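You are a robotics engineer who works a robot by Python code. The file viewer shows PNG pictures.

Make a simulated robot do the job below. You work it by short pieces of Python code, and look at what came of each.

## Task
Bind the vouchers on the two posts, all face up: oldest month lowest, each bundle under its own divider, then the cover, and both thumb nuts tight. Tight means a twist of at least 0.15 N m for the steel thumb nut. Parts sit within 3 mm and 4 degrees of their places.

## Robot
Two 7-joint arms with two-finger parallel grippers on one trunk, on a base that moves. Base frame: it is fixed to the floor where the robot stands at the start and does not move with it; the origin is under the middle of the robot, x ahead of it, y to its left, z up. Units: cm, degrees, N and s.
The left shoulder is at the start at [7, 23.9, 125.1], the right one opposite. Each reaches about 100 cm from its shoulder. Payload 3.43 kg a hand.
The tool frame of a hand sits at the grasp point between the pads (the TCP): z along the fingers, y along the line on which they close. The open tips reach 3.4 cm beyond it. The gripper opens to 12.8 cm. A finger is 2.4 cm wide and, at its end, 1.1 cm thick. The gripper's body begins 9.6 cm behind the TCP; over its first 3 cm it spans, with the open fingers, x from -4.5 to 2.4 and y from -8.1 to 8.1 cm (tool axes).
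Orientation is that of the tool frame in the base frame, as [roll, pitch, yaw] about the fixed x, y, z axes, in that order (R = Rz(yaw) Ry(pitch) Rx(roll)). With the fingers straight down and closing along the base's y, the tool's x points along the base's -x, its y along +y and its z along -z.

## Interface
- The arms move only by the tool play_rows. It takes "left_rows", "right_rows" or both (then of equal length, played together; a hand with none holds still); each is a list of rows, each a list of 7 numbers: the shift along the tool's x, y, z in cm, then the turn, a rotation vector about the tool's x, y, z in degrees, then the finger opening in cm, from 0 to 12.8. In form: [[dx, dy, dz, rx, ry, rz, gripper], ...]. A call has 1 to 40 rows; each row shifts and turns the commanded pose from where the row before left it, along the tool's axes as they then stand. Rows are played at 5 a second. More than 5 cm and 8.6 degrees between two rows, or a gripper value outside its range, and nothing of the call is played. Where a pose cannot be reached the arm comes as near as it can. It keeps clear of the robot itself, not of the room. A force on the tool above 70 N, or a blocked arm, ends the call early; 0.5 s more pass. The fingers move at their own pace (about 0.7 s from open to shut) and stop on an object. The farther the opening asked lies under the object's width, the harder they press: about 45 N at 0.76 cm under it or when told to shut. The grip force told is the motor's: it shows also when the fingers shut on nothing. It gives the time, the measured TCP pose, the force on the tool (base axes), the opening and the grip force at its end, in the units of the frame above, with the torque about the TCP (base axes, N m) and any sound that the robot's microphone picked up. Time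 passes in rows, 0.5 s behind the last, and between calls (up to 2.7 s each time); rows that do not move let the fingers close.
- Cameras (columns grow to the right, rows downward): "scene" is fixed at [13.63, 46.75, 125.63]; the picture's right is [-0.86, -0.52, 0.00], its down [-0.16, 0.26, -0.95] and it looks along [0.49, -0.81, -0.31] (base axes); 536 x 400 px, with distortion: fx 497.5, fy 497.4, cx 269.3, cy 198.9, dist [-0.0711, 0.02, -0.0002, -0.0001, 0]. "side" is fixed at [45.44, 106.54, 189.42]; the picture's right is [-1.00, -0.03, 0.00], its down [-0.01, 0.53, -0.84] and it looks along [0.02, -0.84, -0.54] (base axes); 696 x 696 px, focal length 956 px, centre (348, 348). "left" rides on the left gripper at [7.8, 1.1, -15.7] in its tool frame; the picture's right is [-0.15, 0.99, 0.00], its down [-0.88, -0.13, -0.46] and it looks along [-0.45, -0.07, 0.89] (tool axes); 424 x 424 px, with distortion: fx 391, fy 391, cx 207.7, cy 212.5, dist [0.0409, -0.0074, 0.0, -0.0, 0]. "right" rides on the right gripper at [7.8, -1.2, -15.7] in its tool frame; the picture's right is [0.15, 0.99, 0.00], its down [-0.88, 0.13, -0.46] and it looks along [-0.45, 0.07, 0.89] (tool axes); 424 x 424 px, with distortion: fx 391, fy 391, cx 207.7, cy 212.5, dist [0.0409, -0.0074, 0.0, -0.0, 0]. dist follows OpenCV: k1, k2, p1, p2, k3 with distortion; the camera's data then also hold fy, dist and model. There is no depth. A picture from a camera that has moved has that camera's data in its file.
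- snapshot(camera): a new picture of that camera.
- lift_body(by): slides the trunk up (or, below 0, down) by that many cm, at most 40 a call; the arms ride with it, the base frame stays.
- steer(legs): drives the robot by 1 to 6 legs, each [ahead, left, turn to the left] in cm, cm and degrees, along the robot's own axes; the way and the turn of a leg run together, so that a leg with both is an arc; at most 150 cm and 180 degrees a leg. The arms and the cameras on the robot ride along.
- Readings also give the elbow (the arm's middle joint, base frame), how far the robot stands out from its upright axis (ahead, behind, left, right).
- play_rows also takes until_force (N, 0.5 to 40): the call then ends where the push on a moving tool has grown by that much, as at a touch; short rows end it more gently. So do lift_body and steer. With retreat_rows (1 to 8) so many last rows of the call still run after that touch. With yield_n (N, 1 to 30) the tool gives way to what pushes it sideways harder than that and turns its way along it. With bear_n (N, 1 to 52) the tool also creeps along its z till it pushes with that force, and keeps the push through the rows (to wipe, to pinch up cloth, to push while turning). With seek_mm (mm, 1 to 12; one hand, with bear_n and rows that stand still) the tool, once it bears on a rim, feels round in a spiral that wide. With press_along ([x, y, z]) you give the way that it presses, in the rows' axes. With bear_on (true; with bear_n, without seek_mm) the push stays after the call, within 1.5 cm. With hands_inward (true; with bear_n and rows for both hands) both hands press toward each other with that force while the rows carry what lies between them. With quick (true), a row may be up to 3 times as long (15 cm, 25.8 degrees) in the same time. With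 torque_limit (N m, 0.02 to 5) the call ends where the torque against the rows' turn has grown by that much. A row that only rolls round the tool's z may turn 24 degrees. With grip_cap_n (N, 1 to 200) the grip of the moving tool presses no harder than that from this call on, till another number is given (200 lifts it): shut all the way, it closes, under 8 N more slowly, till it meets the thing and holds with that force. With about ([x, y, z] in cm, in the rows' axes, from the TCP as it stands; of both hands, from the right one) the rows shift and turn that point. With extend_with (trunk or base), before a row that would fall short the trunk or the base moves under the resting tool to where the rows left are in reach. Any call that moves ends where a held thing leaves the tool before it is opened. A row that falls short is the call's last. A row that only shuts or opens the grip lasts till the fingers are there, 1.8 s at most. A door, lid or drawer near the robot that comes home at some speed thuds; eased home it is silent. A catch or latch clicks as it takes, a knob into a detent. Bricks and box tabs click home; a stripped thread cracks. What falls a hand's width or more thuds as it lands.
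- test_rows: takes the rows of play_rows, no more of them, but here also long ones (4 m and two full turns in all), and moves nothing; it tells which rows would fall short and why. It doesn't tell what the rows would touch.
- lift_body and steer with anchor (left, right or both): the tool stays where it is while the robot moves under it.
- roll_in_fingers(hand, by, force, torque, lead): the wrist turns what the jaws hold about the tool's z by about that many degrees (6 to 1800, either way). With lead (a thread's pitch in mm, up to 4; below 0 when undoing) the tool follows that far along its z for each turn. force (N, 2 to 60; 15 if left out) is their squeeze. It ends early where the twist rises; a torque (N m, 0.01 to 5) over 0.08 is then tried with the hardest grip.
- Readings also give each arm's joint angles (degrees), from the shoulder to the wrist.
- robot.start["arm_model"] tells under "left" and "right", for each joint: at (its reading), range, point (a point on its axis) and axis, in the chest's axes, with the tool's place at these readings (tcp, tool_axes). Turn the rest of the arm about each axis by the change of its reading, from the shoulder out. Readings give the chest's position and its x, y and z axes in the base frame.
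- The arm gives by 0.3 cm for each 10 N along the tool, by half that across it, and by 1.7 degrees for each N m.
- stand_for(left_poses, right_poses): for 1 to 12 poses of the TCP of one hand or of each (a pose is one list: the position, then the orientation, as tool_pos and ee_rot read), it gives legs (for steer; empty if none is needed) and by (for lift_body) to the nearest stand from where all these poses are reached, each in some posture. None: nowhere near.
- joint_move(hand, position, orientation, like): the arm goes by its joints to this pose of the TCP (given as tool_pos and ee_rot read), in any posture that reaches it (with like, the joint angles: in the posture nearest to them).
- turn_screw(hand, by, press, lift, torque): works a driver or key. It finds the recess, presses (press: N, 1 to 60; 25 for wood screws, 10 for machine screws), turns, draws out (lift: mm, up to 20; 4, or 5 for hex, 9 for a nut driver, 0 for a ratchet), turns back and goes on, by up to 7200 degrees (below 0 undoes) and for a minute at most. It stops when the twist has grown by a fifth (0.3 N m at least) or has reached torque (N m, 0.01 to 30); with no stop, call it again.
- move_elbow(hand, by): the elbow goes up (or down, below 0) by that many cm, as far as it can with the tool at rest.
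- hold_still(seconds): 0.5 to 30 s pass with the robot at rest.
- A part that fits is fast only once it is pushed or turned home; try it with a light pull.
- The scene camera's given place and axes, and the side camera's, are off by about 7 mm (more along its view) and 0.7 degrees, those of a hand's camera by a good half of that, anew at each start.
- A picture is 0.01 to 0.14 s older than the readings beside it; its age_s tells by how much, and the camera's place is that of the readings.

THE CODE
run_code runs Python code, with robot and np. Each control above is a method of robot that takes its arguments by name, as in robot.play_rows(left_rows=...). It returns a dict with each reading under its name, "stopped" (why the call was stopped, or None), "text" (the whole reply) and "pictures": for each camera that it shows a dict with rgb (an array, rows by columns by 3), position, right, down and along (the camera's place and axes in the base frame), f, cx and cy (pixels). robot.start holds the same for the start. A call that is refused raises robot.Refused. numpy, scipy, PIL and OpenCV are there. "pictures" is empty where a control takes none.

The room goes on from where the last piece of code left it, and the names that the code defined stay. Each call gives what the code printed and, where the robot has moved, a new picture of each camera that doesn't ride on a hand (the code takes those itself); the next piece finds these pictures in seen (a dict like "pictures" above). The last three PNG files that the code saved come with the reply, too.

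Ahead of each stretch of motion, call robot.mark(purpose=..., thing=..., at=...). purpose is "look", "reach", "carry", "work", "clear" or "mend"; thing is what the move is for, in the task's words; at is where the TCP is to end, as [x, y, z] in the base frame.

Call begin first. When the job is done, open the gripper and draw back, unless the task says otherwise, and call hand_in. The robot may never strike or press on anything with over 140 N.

Request:
begin()

```text
The code runs in /workdir/runs/start0.
time_s: 0.0
left_tool_pos: [59.56, -9.44, 119.07]
left_ee_rot: [180.0, -0.1, 179.9]
left_ft_force: [-0.4, 0.6, -0.6]
left_torque: [0.01, -0.03, 0.0]
left_finger_gap: 12.82
left_gripper_force: 0.1
left_joint angles: [101.9, 1.7, -79.0, 76.9, -80.8, 103.5, -102.5]
left_elbow: [48.83, 22.12, 134.72]
right_tool_pos: [36.18, -37.58, 121.9]
right_ee_rot: [179.9, -0.1, -180.0]
right_ft_force: [0.6, 0.2, 0.2]
right_torque: [0.04, 0.04, 0.01]
right_finger_gap: 12.79
right_gripper_force: 0.1
right_joint angles: [-4.2, 118.4, 26.6, 132.2, -55.1, 85.6, -131.4]
right_elbow: [11.07, -60.96, 146.54]
trunk travel left (down, up): [-73.2, 20.8]
robot x, y, heading: [-0.24, -0.17, -0.2]
stands out: [64.2, 29.9, 30.2, 69.9]
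chest position: [0.43, -0.22, 125.0]
chest axes: [[1.0, 0.0, -0.0034], [0.0, 1.0, 0.0019], [0.0034, -0.0019, 1.0]]
at 0 s; pictures: scene, side
```

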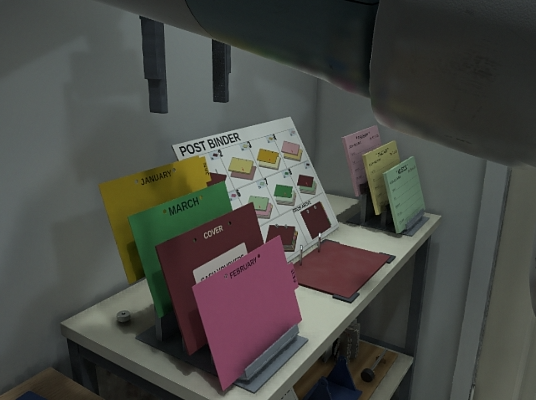

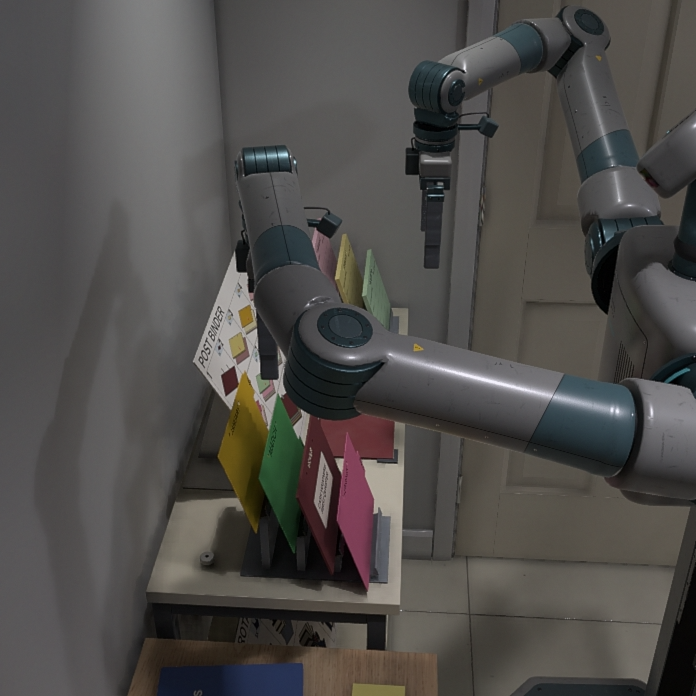

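```python
from PIL import Image
import cv2, json
print(robot.start.keys())
print(robot.start['text'])
print(robot.start['arm_model'])
P={}
for c in ['scene','side','left','right']:
    r=robot.snapshot(camera=c)
    p=r['pictures'][c]; P[c]=p
    print(c,{k:v for k,v in p.items() if k!='rgb'})
def save(im,name,s=1):
    im=Image.fromarray(np.asarray(im).astype(np.uint8))
    if s!=1: im=im.resize((int(im.width*s),int(im.height*s)),Image.LANCZOS)
    im.save(name)
save(P['left']['rgb'],'l.png',2);save(P['right']['rgb'],'r.png',2);save(P['scene']['rgb'],'s.png',3)
```

```text
dict_keys(['stopped', 'text', 'time_s', 'left_tool_pos', 'left_ee_rot', 'left_ft_force', 'left_torque', 'left_finger_gap', 'left_gripper_force', 'left_joint angles', 'left_elbow', 'right_tool_pos', 'right_ee_rot', 'right_ft_force', 'right_torque', 'right_finger_gap', 'right_gripper_force', 'right_joint angles', 'right_elbow', 'trunk travel left (down, up)', 'robot x, y, heading', 'stands out', 'chest position', 'chest axes', 'pictures', 'arm_model'])
time_s: 0.0
left_tool_pos: [59.56, -9.44, 119.07]
left_ee_rot: [180.0, -0.1, 179.9]
left_ft_force: [-0.4, 0.6, -0.6]
left_torque: [0.01, -0.03, 0.0]
left_finger_gap: 12.82
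left_gripper_force: 0.1
left_joint angles: [101.9, 1.7, -79.0, 76.9, -80.8, 103.5, -102.5]
left_elbow: [48.83, 22.12, 134.72]
right_tool_pos: [36.18, -37.58, 121.9]
right_ee_rot: [179.9, -0.1, -180.0]
right_ft_force: [0.6, 0.2, 0.2]
right_torque: [0.04, 0.04, 0.01]
right_finger_gap: 12.79
right_gripper_force: 0.1
right_joint angles: [-4.2, 118.4, 26.6, 132.2, -55.1, 85.6, -131.4]
right_elbow: [11.07, -60.96, 146.54]
trunk travel left (down, up): [-73.2, 20.8]
robot x, y, heading: [-0.24, -0.17, -0.2]
stands out: [64.2, 29.9, 30.2, 69.9]
chest position: [0.43, -0.22, 125.0]
chest axes: [[1.0, 0.0, -0.0034], [0.0, 1.0, 0.0019], [0.0034, -0.0019, 1.0]]
{'left': {'at': [101.88, 1.71, -78.96, 76.93, -80.83, 103.52, -102.53], 'range': [[-66.0, 170.0], [-23.0, 147.0], [-147.0, 147.0], [2.0, 144.0], [-164.0, 164.0], [-115.0, 115.0], [-172.0, 172.0]], 'point': [[6.57, 16.57, 0.03], [6.57, 24.19, 0.01], [19.14, 24.58, 2.7], [48.41, 22.28, 9.61], [53.79, 12.89, 12.68], [58.59, -8.82, 18.12], [58.62, -8.84, 12.62]], 'axis': [[0.0, -1.0, 0.0019], [-0.2092, 0.0019, 0.9779], [-0.9774, -0.0302, -0.2091], [0.2109, -0.1934, -0.9582], [-0.2099, 0.9484, -0.2376], [0.9761, 0.2173, 0.0047], [-0.0054, 0.0028, 1.0]], 'slides': [False, False, False, False, False, False, False], 'tcp': [58.72, -8.89, -5.48], 'tool_axes': [[-1.0, -0.0003, -0.0054], [-0.0003, 1.0, -0.0028], [0.0054, -0.0028, -1.0]]}, 'right': {'at': [-4.18, 118.36, 26.62, 132.17, -55.13, 85.63, -131.35], 'range': [[-66.0, 170.0], [-23.0, 147.0], [-147.0, 147.0], [2.0, 144.0], [-164.0, 164.0], [-115.0, 115.0], [-172.0, 172.0]], 'point': [[6.57, -16.09, 0.09], [6.57, -23.7, 0.1], [7.0, -35.0, 6.22], [10.99, -60.66, 21.56], [20.18, -54.26, 22.64], [35.27, -37.13, 20.94], [35.3, -37.14, 15.44]], 'axis': [[0.0, -1.0, 0.0019], [-0.9976,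 0.0001, 0.0695], [0.033, -0.879, 0.4756], [-0.3923, 0.4263, 0.8151], [0.6592, 0.7483, -0.0741], [-0.7506, 0.6607, -0.0054], [0.0054, -0.0019, -1.0]], 'slides': [False, False, False, False, False, False, False], 'tcp': [35.4, -37.18, -2.66], 'tool_axes': [[-1.0, 0.0, -0.0054], [0.0, 1.0, -0.0019], [0.0054, -0.0019, -1.0]]}}
scene {'position': array([ 13.63,  46.75, 125.63]), 'right': array([-0.8566, -0.516 ,  0.    ]), 'down': array([-0.1589,  0.2637, -0.9514]), 'along': array([ 0.4909, -0.815 , -0.3079]), 'f': 497.5, 'cx': 269.3, 'cy': 198.9, 'fy': 497.4, 'dist': array([-0.0711,  0.02  , -0.0002, -0.0001,  0.    ]), 'model': 'radial', 'age_s': 0.117}
side {'position': array([ 45.44, 106.54, 189.42]), 'right': array([-0.9996, -0.028 ,  0.    ]), 'down': array([-0.015 ,  0.5348, -0.8448]), 'along': array([ 0.0237, -0.8445, -0.5351]), 'f': 956.1, 'cx': 348.0, 'cy': 348.0, 'age_s': 0.1}
left {'position': array([ 51.77,  -8.2 , 134.8 ]), 'right': array([1.461e-01, 9.893e-01, 4.000e-04]), 'down': array([ 0.8805, -0.1303,  0.4558]), 'along': array([ 0.4509, -0.0662, -0.8901]), 'f': 391.0, 'cx': 207.7, 'cy': 212.5, 'fy': 391.0, 'dist': array([ 0.0409, -0.0074,  0.    , -0.    ,  0.    ]), 'model': 'radial', 'age_s': 0.135}
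right {'position': array([ 28.61, -38.92, 137.68]), 'right': array([-0.1461,  0.9892,  0.0039]), 'down': array([0.8817, 0.1284, 0.4539]), 'along': array([ 0.4486,  0.0698, -0.891 ]), 'f': 391.0, 'cx': 207.7, 'cy': 212.5, 'fy': 391.0, 'dist': array([ 0.0409, -0.0074,  0.    , -0.    ,  0.    ]), 'model': 'radial', 'age_s': 0.105}
at 0 s; pictures: l.png, r.png, s.png
```

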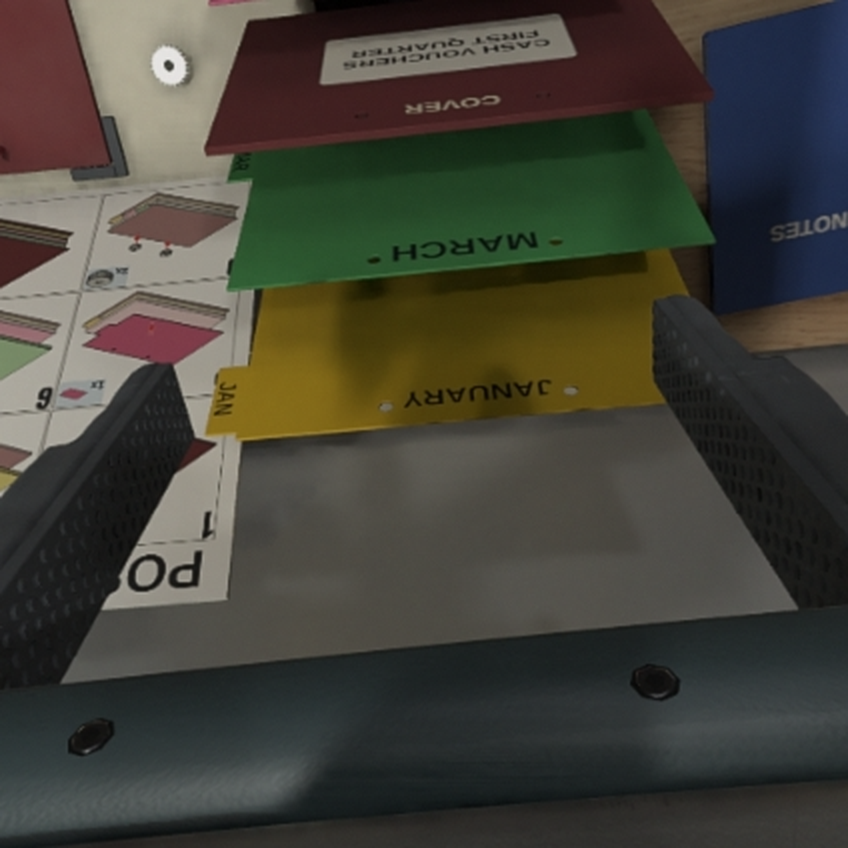

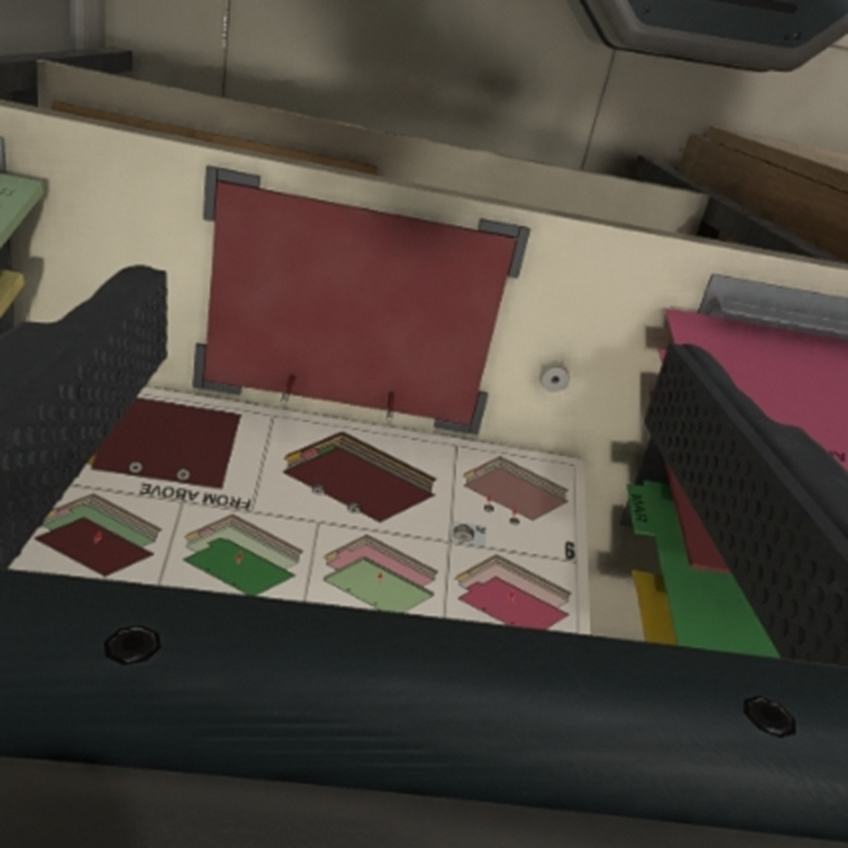

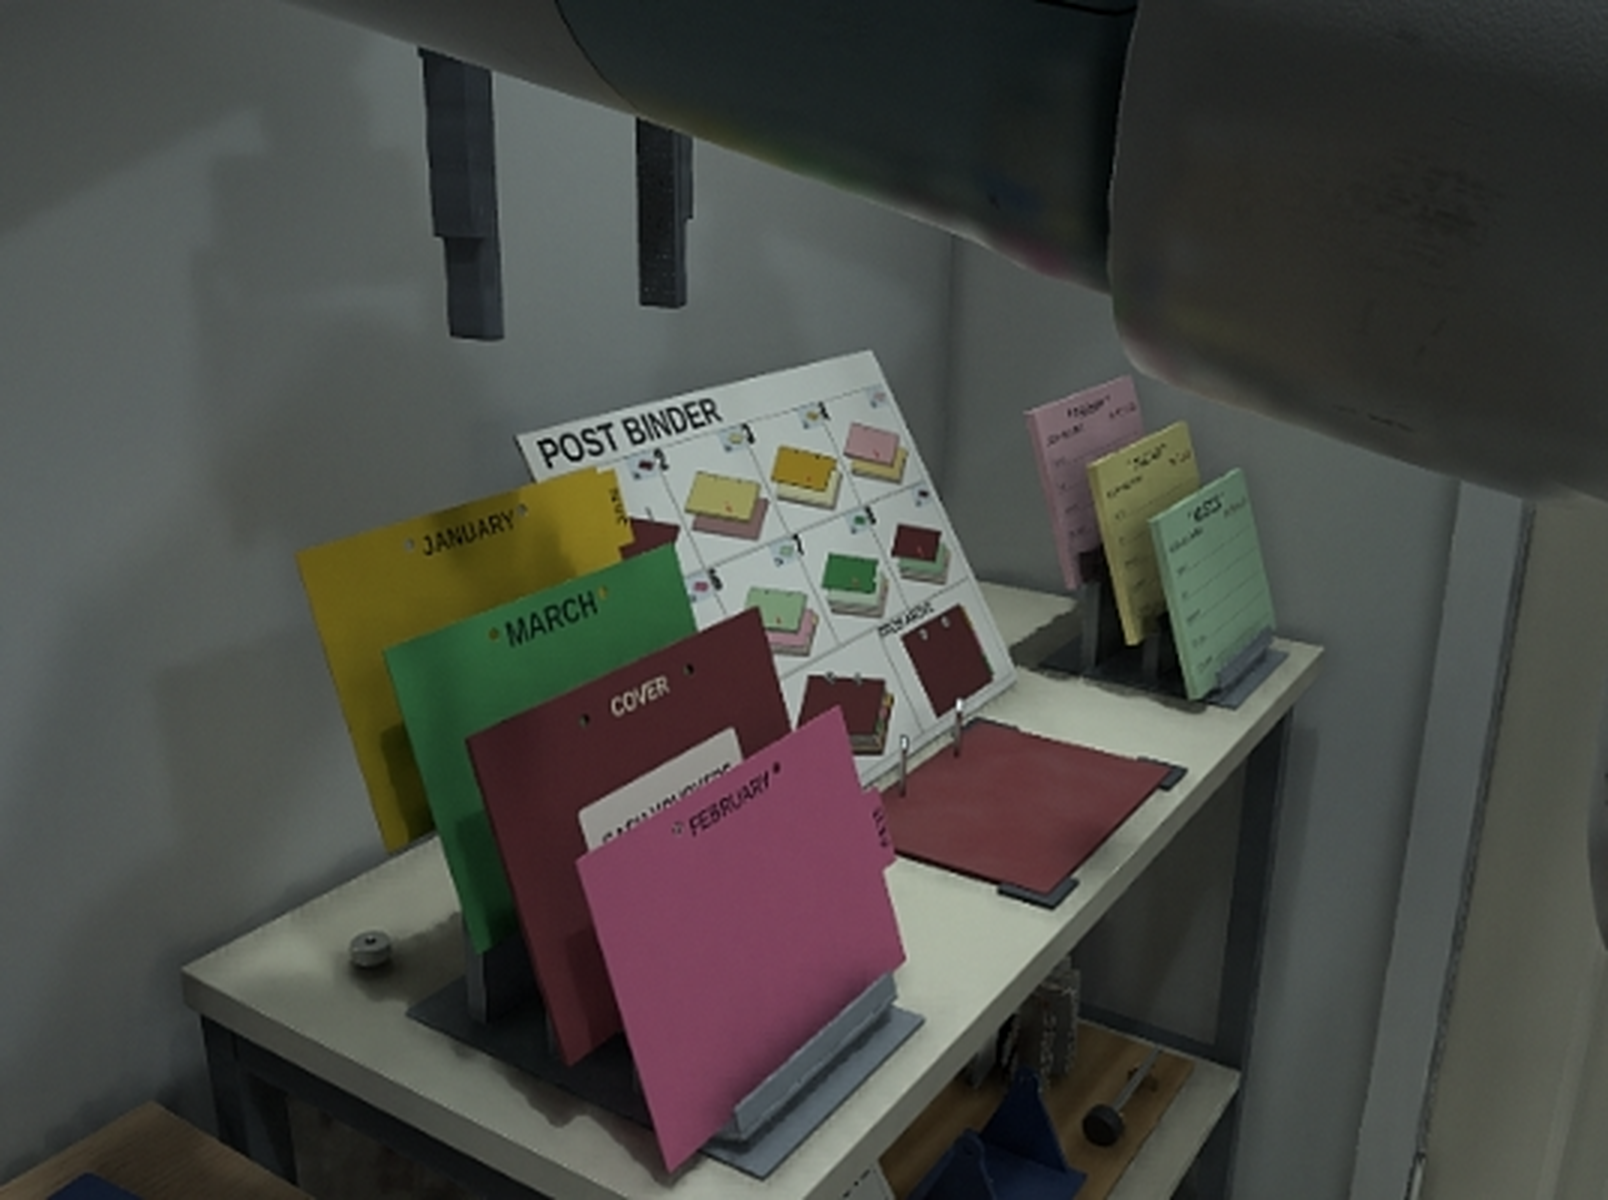

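```python
from scipy.spatial.transform import Rotation as Rot
def crop(p,x0,y0,x1,y1,s,name,gam=1.0):
    a=p['rgb'] if isinstance(p,dict) else p
    a=np.asarray(a)[y0:y1,x0:x1].astype(float)
    a=255*(a/255)**gam
    im=cv2.resize(a.astype(np.uint8),None,fx=s,fy=s,interpolation=cv2.INTER_CUBIC)
    Image.fromarray(im).save(name)
def K(p): return np.array([[p['f'],0,p['cx']],[0,p.get('fy',p['f']),p['cy']],[0,0,1.]])
def D(p): return np.array(p.get('dist',np.zeros(5)),float)
def Rc(p): return np.array([p['right'],p['down'],p['along']]).T
def ray(p,u,v):
    n=cv2.undistortPoints(np.array([[[u,v]]],float),K(p),D(p))[0,0]
    d=Rc(p)@np.array([n[0],n[1],1]); return np.array(p['position'],float),d/np.linalg.norm(d)
def proj(p,X):
    X=np.atleast_2d(np.array(X,float)); Y=(X-p['position'])@Rc(p)
    return cv2.projectPoints(Y,np.zeros(3),np.zeros(3),K(p),D(p))[0][:,0]
def tri(*obs):
    A=np.zeros((3,3));b=np.zeros(3);rs=[]
    for p,u,v in obs:
        o,d=ray(p,u,v);M=np.eye(3)-np.outer(d,d);A+=M;b+=M@o;rs.append((o,M))
    X=np.linalg.solve(A,b); return X,[round(float(np.linalg.norm(M@(X-o))),2) for o,M in rs]
def onz(p,u,v,z):
    o,d=ray(p,u,v); return o+d*(z-o[2])/d[2]
np.set_printoptions(precision=2,suppress=True)
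crop(P['scene'],320,110,460,250,7,'a.png',0.7)
crop(P['side'],130,330,430,630,4,'b.png',0.7)
crop(P['scene'],165,105,365,305,6,'c.png',0.7)
```

```text
at 0 s; pictures: a.png, b.png, c.png
```

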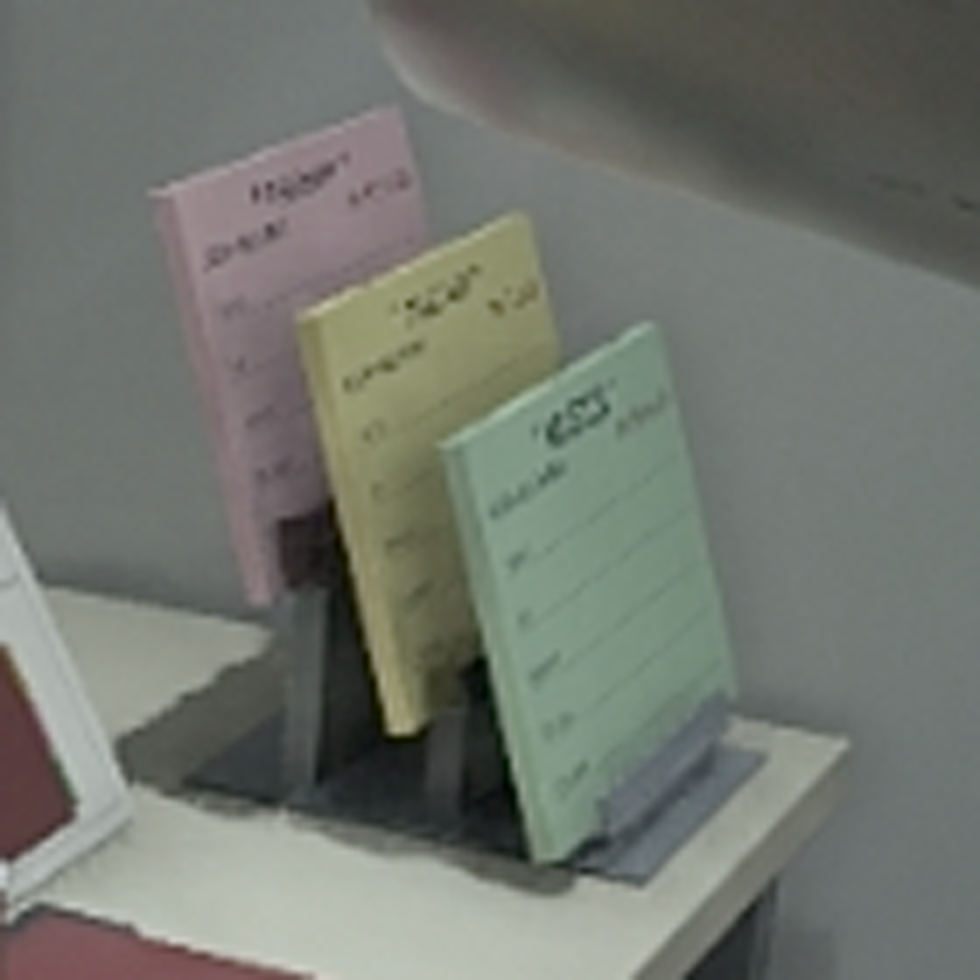

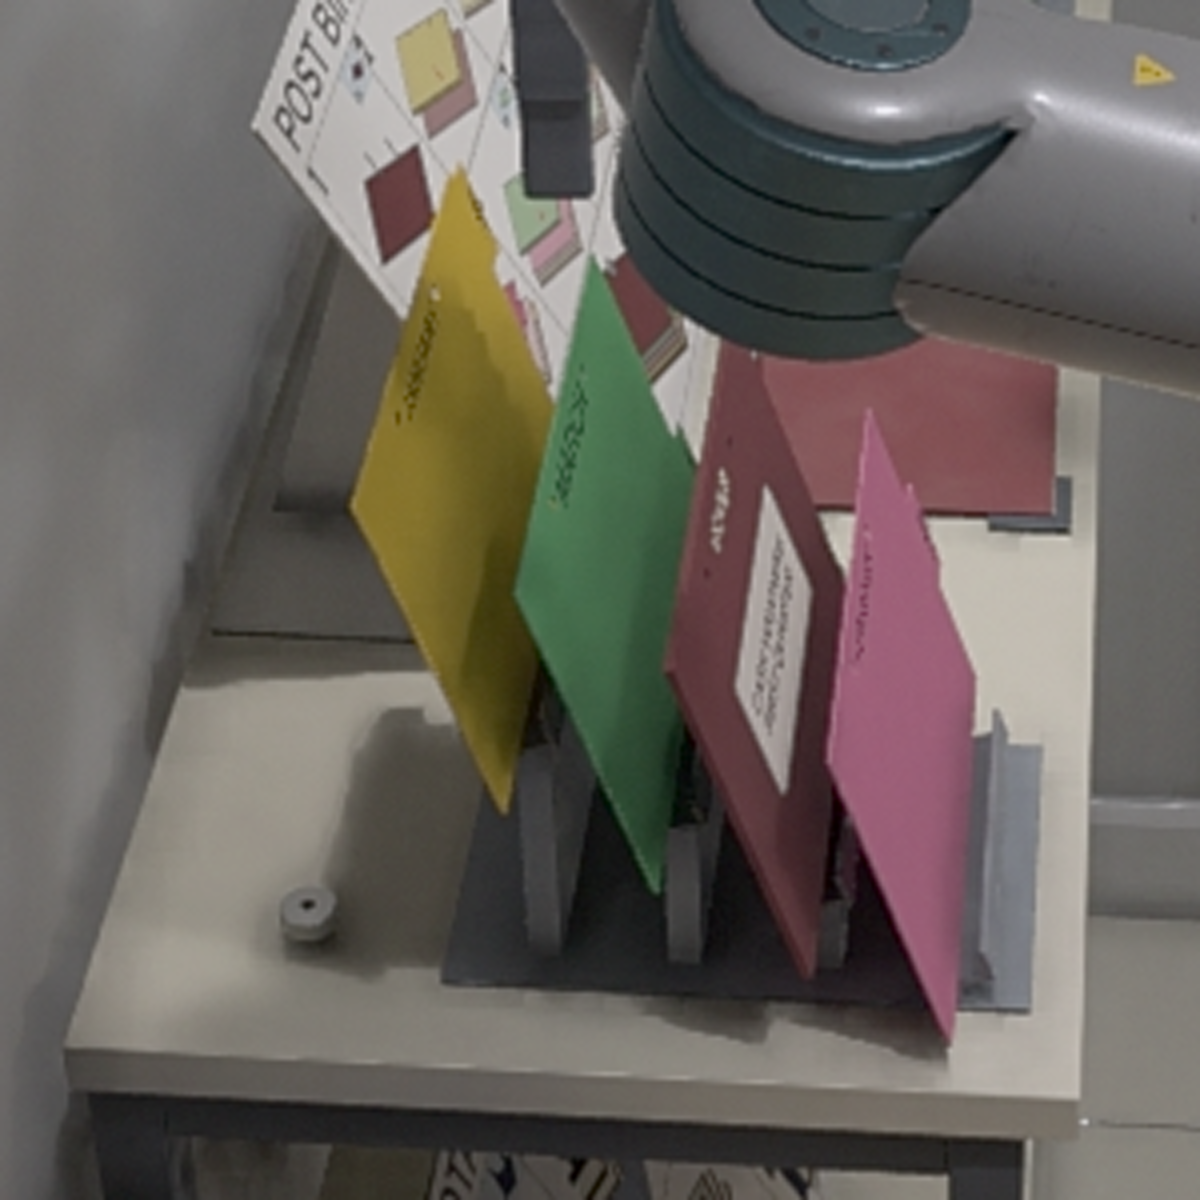

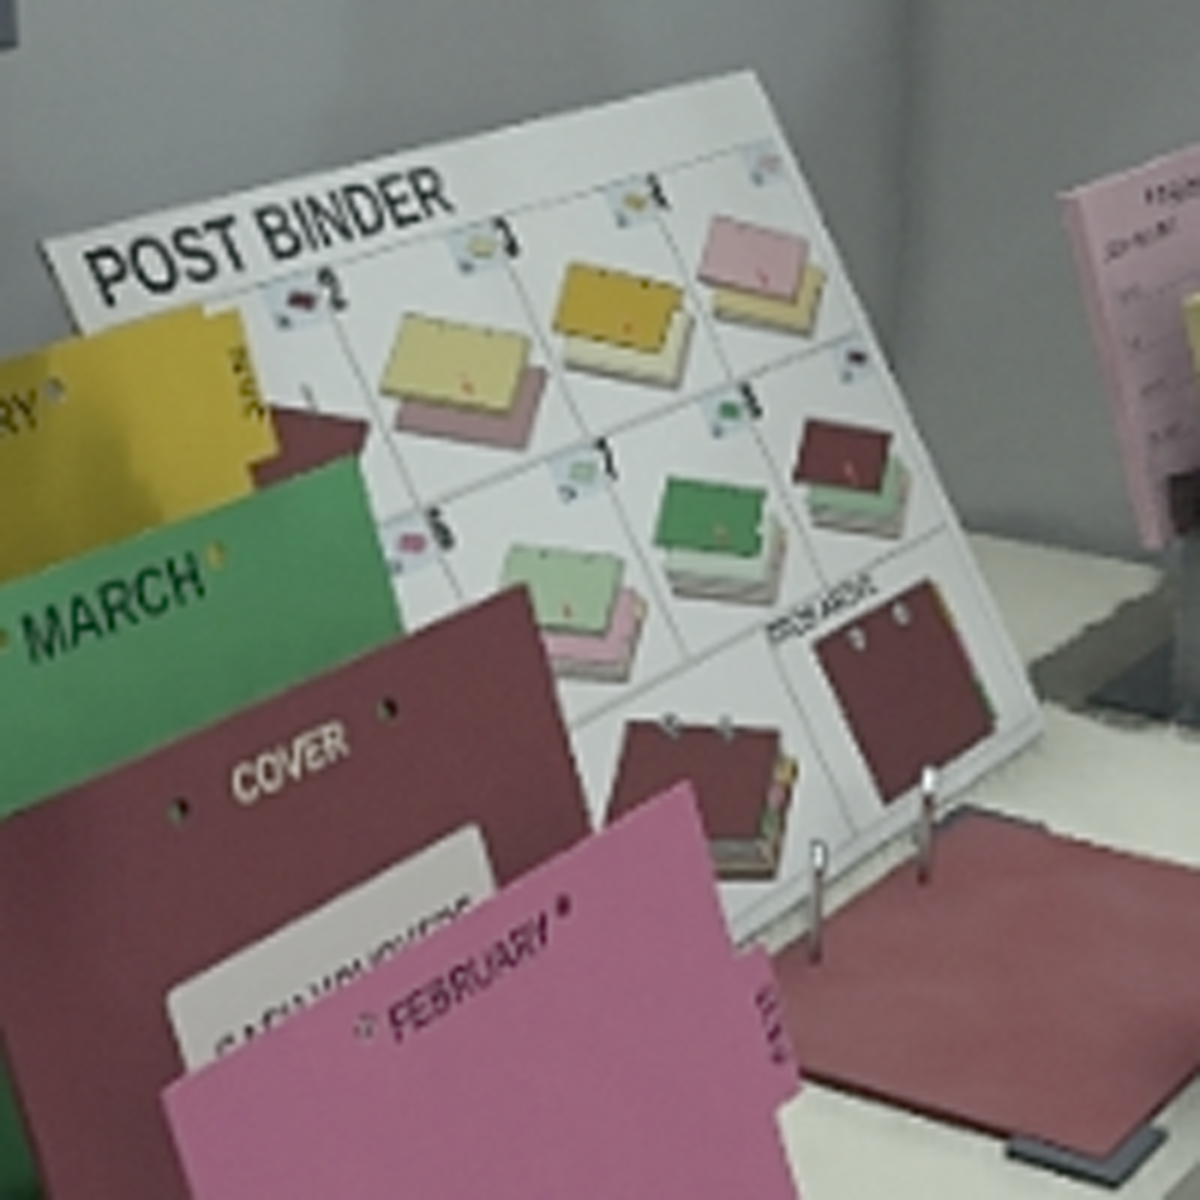

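```python
def c2(x0,y0,s): return lambda U,V:(x0+(U+.5)/s-.5,y0+(V+.5)/s-.5)
S=lambda U,V:(P['scene'],*c2(0,0,3)(U,V))
SD=lambda U,V:(P['side'],*c2(130,330,4)(U,V))
L=lambda U,V:(P['left'],*c2(0,0,2)(U,V))
R=lambda U,V:(P['right'],*c2(0,0,2)(U,V))
pts={
'jan TL':[S(297,552),SD(351,510)],
'jan hL':[S(409,545),SD(399,417),L(571,391)],
'jan hR':[S(523,511),SD(435,294),L(385,407)],
'jan BL':[S(388,853),SD(506,815)],
'mar TL':[S(385,652),SD(515,595),L(713,243)],
'mar TR':[S(676,541),SD(592,256),L(228,289)],
'mar hL':[S(494,634),SD(553,501),L(556,242)],
'mar hR':[S(603,593),SD(582,370),L(374,260)],
'mar BL':[S(480,955),SD(655,895)],
'cov TL':[S(468,738),SD(668,671),L(712,96)],
'cov TR':[S(759,607),L(205,151)],
'cov BL':[S(570,1068),SD(810,980)],
'feb TL':[S(577,858),SD(828,763)],
'feb TR':[S(838,705),SD(868,408)],
'feb BL':[S(670,1173),SD(950,1047)],
'feb BR':[S(906,960),SD(976,676),R(665,309)],
'nut1':[S(370,941),SD(308,904)],
'nut2':[L(169,65),R(555,379)],
'table far left':[S(183,970),SD(65,1048)],
'base near left':[S(1046,893),SD(1054,512),R(517,238)],
'base near right':[S(1171,768),R(217,181)],
'base far right':[S(982,724),R(203,380)],
'base far left':[R(473,424),L(110,164)],
'post L top':[S(905,738),R(390,416)],
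'post R top':[S(960,700),R(286,400)],
'post L bot':[S(903,795),R(391,393)],
'post R bot':[S(957,756),R(292,376)],
}
for k,o in pts.items(): print(k,*tri(*o))
crop(P['side'],280,210,430,360,7,'b.png',0.7)
crop(P['right'],90,70,300,230,6,'a.png',0.7)
```

```text
jan TL [ 66.11   4.29 106.98] [0.31, 0.31]
jan hL [ 66.1   -3.34 105.28] [0.64, 0.58, 0.46]
jan hR [ 65.67 -11.09 105.32] [0.58, 0.61, 0.45]
jan BL [61.47  4.83 93.51] [0.29, 0.29]
mar TL [ 61.43   3.15 102.55] [0.61, 0.68, 0.44]
mar TR [ 60.29 -17.01 103.06] [0.42, 0.61, 0.36]
mar hL [ 60.7   -3.11 101.72] [0.58, 0.63, 0.42]
mar hR [ 60.3  -10.88 101.83] [0.49, 0.56, 0.38]
mar BL [56.21  4.84 89.81] [0.35, 0.35]
cov TL [56.12  3.82 99.8 ] [0.62, 0.72, 0.42]
cov TR [ 55.33 -17.51 100.34] [0.13, 0.13]
cov BL [50.57  5.65 86.46] [0.33, 0.33]
feb TL [49.83  5.25 96.68] [0.29, 0.29]
feb TR [ 49.04 -14.86  96.81] [0.06, 0.06]
feb BL [45.41  5.6  83.08] [0.32, 0.32]
feb BR [ 45.01 -17.07  81.31] [0.93, 0.56, 0.51]
nut1 [70.37 -1.11 83.06] [0.31, 0.31]
nut2 [ 51.95 -23.96  79.92] [0.03, 0.03]
table far left [78.79  4.89 81.46] [0.44, 0.44]
base near left [ 41.59 -29.04  80.67] [1.04, 0.62, 0.58]
base near right [ 41.07 -50.88  80.87] [0.82, 0.82]
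base far right [ 56.54 -51.63  80.6 ] [0.7, 0.7]
base far left [ 57.16 -29.71  79.5 ] [0.09, 0.09]
post L top [ 55.44 -36.64  85.12] [0.81, 0.81]
post R top [ 55.1  -44.47  85.31] [0.77, 0.77]
post L bot [ 55.49 -36.66  80.86] [0.81, 0.81]
post R bot [ 55.19 -44.62  80.83] [0.83, 0.83]
at 0 s; pictures: b.png, a.png
```

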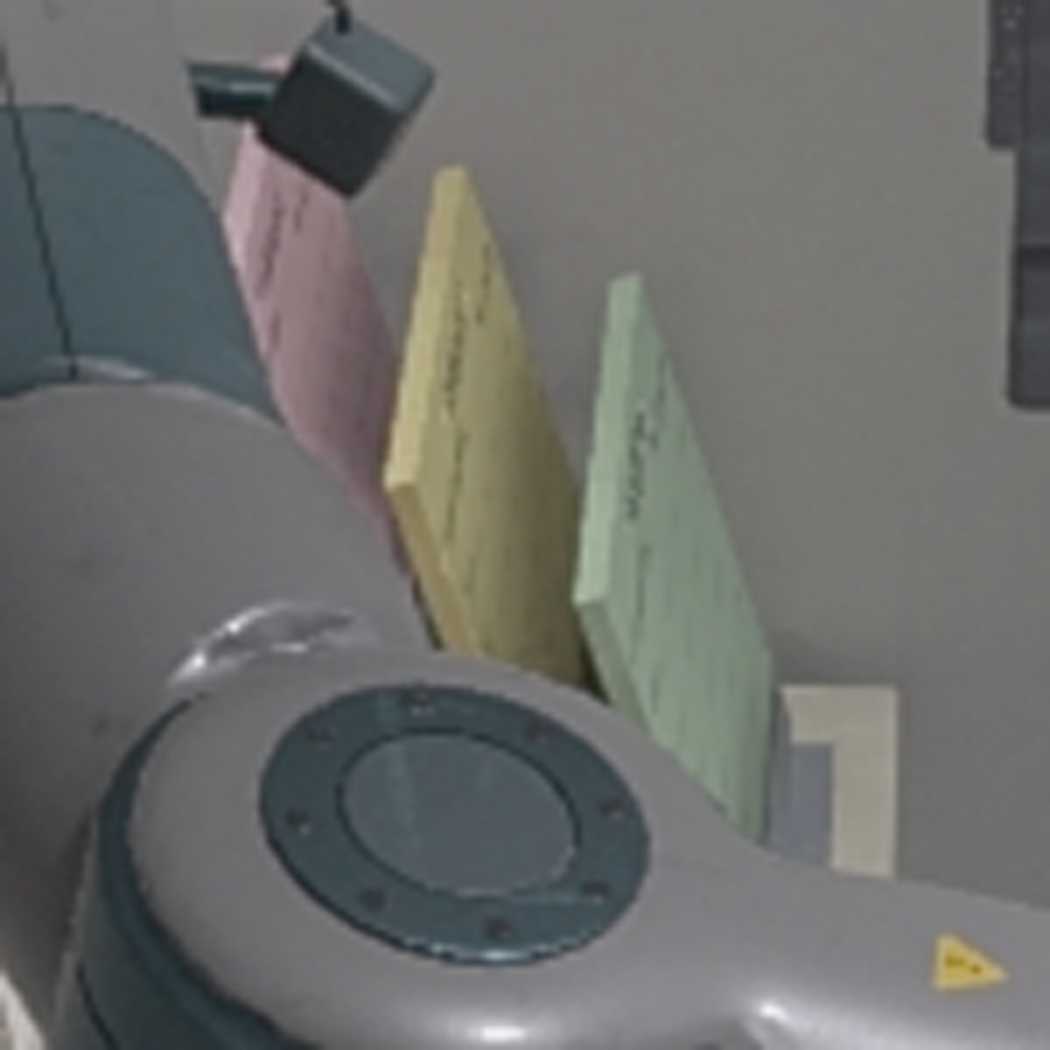

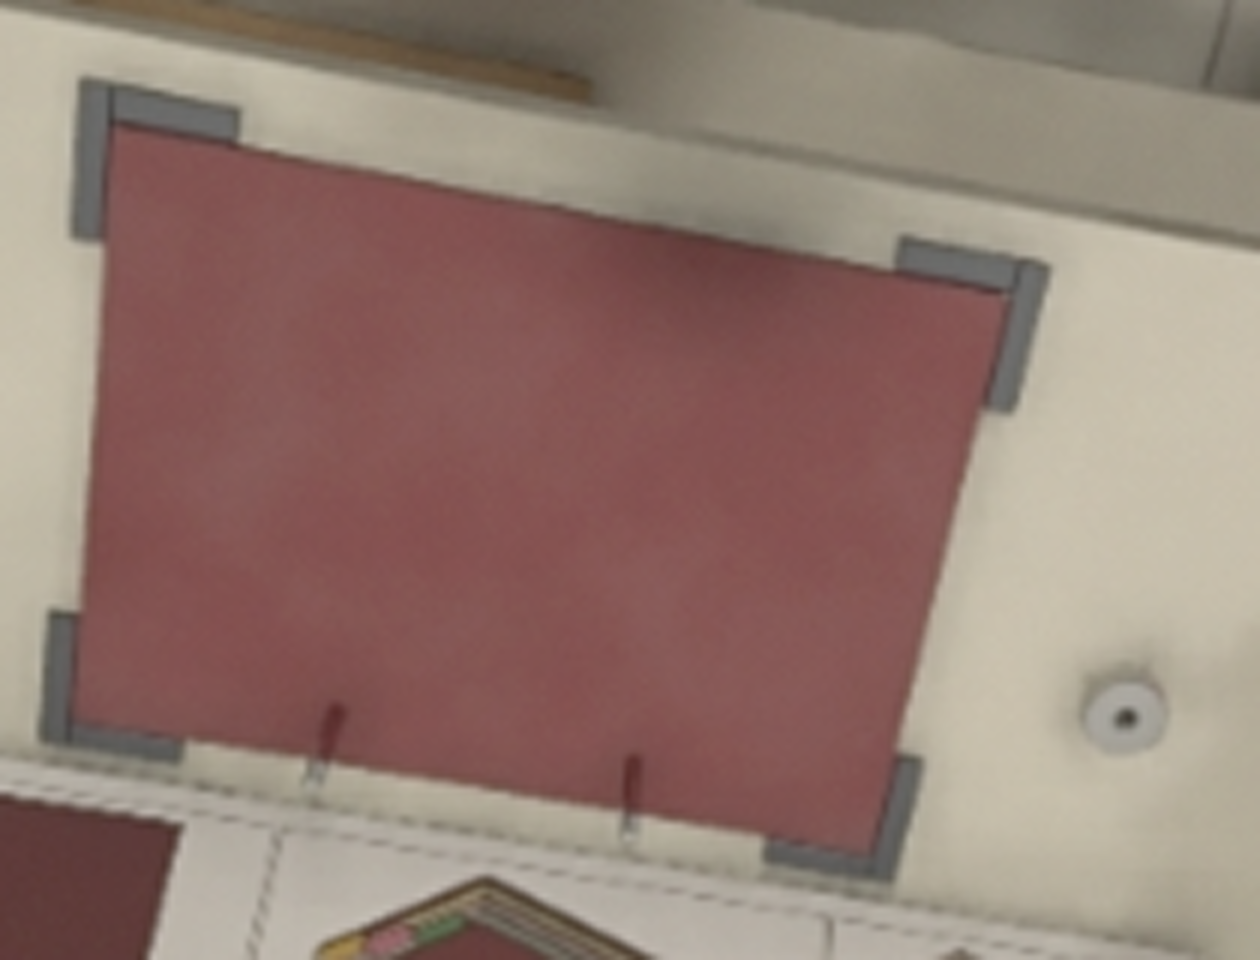

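```python
def snap(c,n=4):
    ims=[];pos=[]
    for i in range(n):
        r=robot.snapshot(camera=c); p=r['pictures'][c]; ims.append(p['rgb'].astype(float))
    q=dict(p); q['rgb']=np.mean(ims,0); q['sd']=np.std(ims,0).mean(); q['rd']={k:v for k,v in r.items() if k not in('pictures',)}
    return q
for c in P: P[c]=snap(c,6); print(c,P[c]['sd'],P[c]['position'])
print(P['left']['rd'])
crop(P['scene'],100,230,330,400,6,'a.png',0.6)
crop(P['side'],220,470,420,630,7,'b.png',0.6)
crop(P['side'],380,40,530,280,5,'c.png',0.6)
```

```text
scene 0.6635960949436501 [ 13.63  46.75 125.63]
side 0.6631291070472571 [ 45.44 106.54 189.42]
left 3.0558209848304303 [ 51.77  -8.2  134.8 ]
right 3.7333963677117876 [ 28.61 -38.92 137.68]
{'stopped': None, 'text': 'taken', 'taken': ''}
at 0 s; pictures: a.png, b.png, c.png
```

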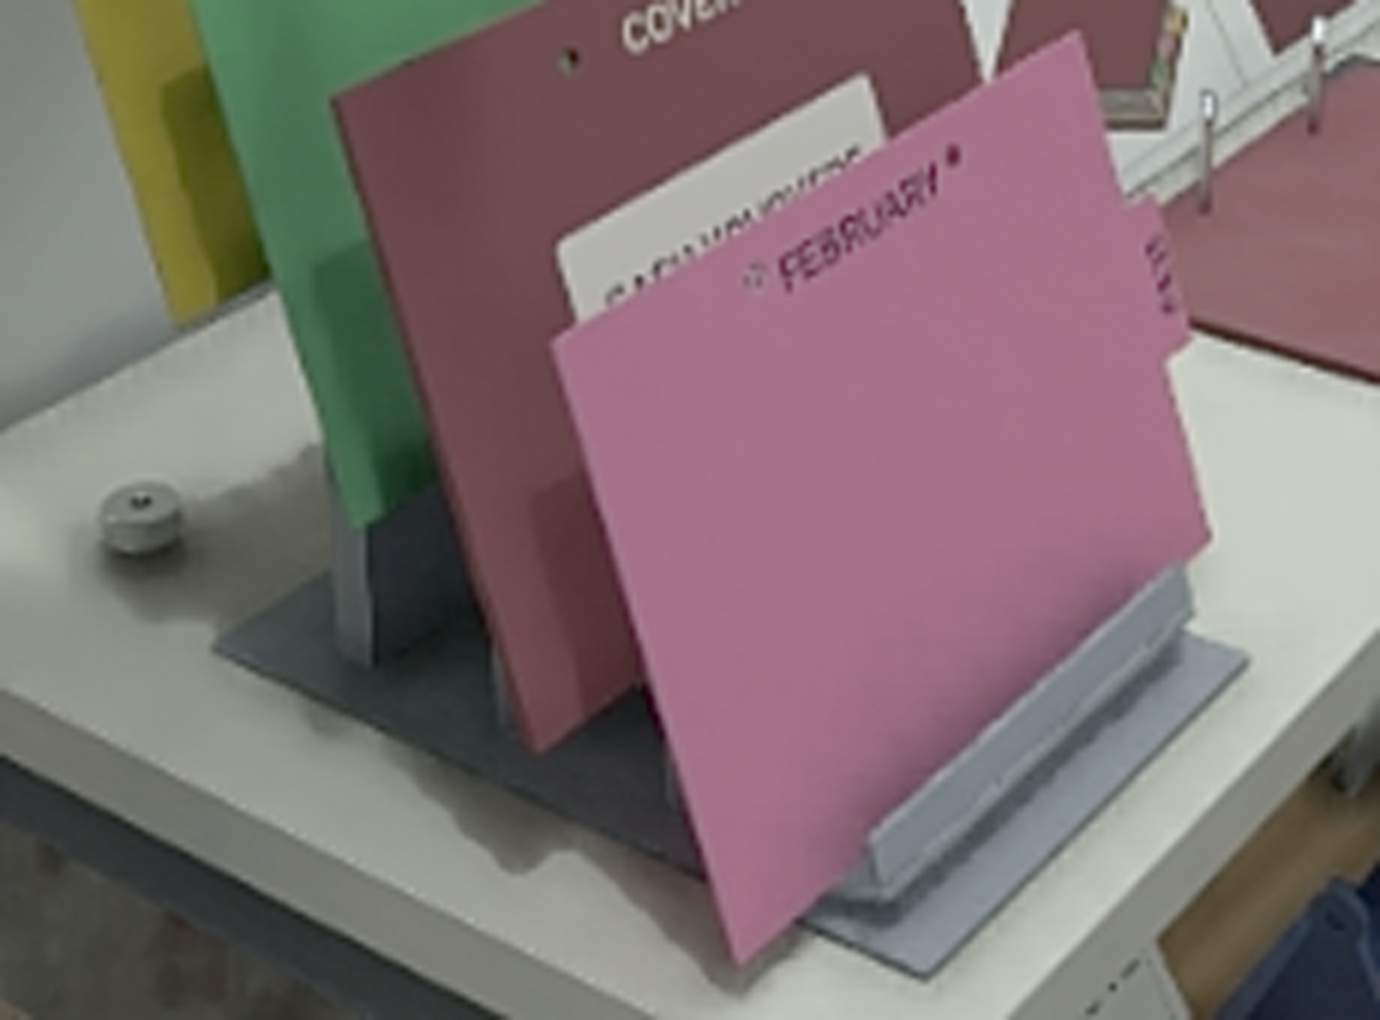

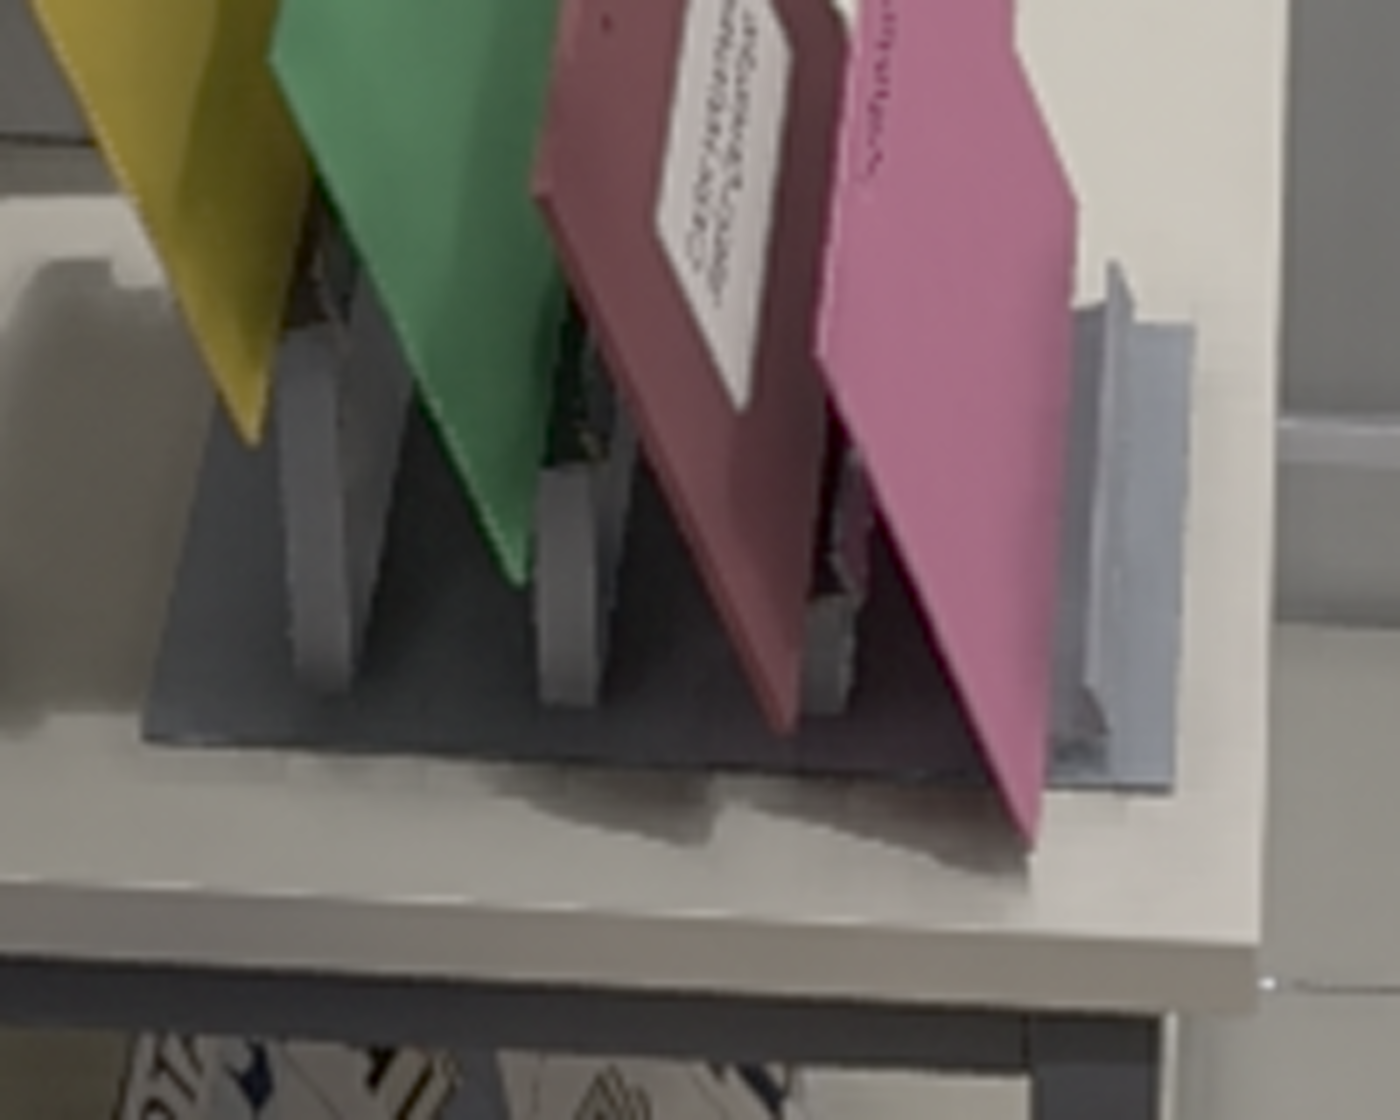

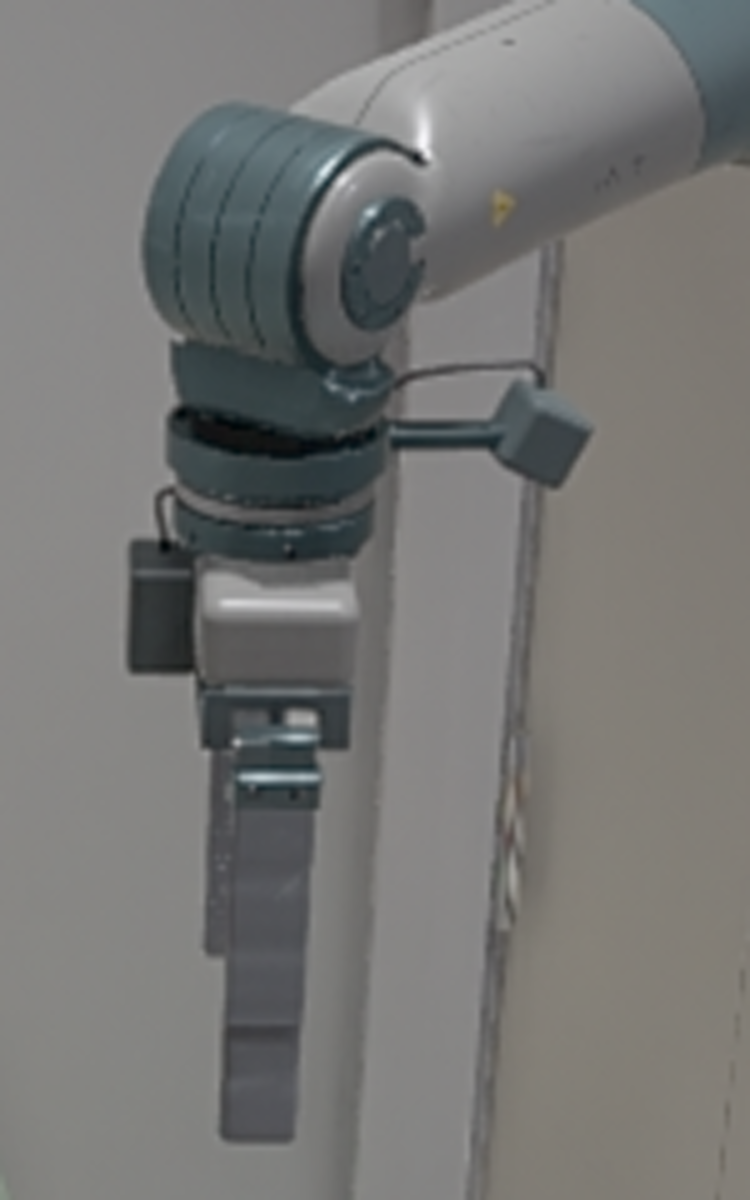

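```python
def RofE(e): return Rot.from_euler('xyz',e,degrees=True).as_matrix()
def EofR(Rm): return Rot.from_matrix(Rm).as_euler('xyz',degrees=True)
st=robot.start
def pose(r,h): return np.array(r[h+'_tool_pos'],float),RofE(r[h+'_ee_rot'])
def view(p,x0,y0,x1,y1,s,name,pts=(),gam=0.7,lines=(),grid=True):
    a=np.asarray(p['rgb'])[y0:y1,x0:x1].astype(float)
    a=255*(a/255)**gam
    im=cv2.resize(a.astype(np.float32),None,fx=s,fy=s,interpolation=cv2.INTER_CUBIC).clip(0,255).astype(np.uint8)
    f=lambda u,v:(int(round((u-x0+.5)*s-.5)),int(round((v-y0+.5)*s-.5)))
    for l in lines:
        for a_,b_ in zip(l[:-1],l[1:]):
            if np.abs(a_).max()<3000 and np.abs(b_).max()<3000: cv2.line(im,f(*a_),f(*b_),(0,255,255),1,cv2.LINE_AA)
    for u,v in pts:
        if abs(u)<3000 and abs(v)<3000: cv2.drawMarker(im,f(u,v),(255,0,0),cv2.MARKER_CROSS,9,1)
    if name: Image.fromarray(im).save(name)
    return im
def tips(p,Rm,g=12.8):
    return np.array([p+Rm@np.array([x,sy*(g/2+t),3.4]) for sy in(1,-1) for t in(0,1.1) for x in(1.2,-1.2)])
tl=tips(*pose(st,'left'));tr=tips(*pose(st,'right'))
view(P['scene'],130,10,240,120,9,'a.png',proj(P['scene'],tl))
a=view(P['side'],250,340,300,390,10,None,proj(P['side'],tl));b=view(P['side'],410,225,460,275,10,None,proj(P['side'],tr))
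save(np.hstack([a,b]),'b.png')
a=view(P['left'],0,110,424,360,3,None,proj(P['left'],tl),0.5);b=view(P['right'],0,110,424,360,3,None,proj(P['right'],tr),0.5)
save(np.vstack([a,b]),'c.png')
```

```text
at 0 s; pictures: a.png, b.png, c.png
```

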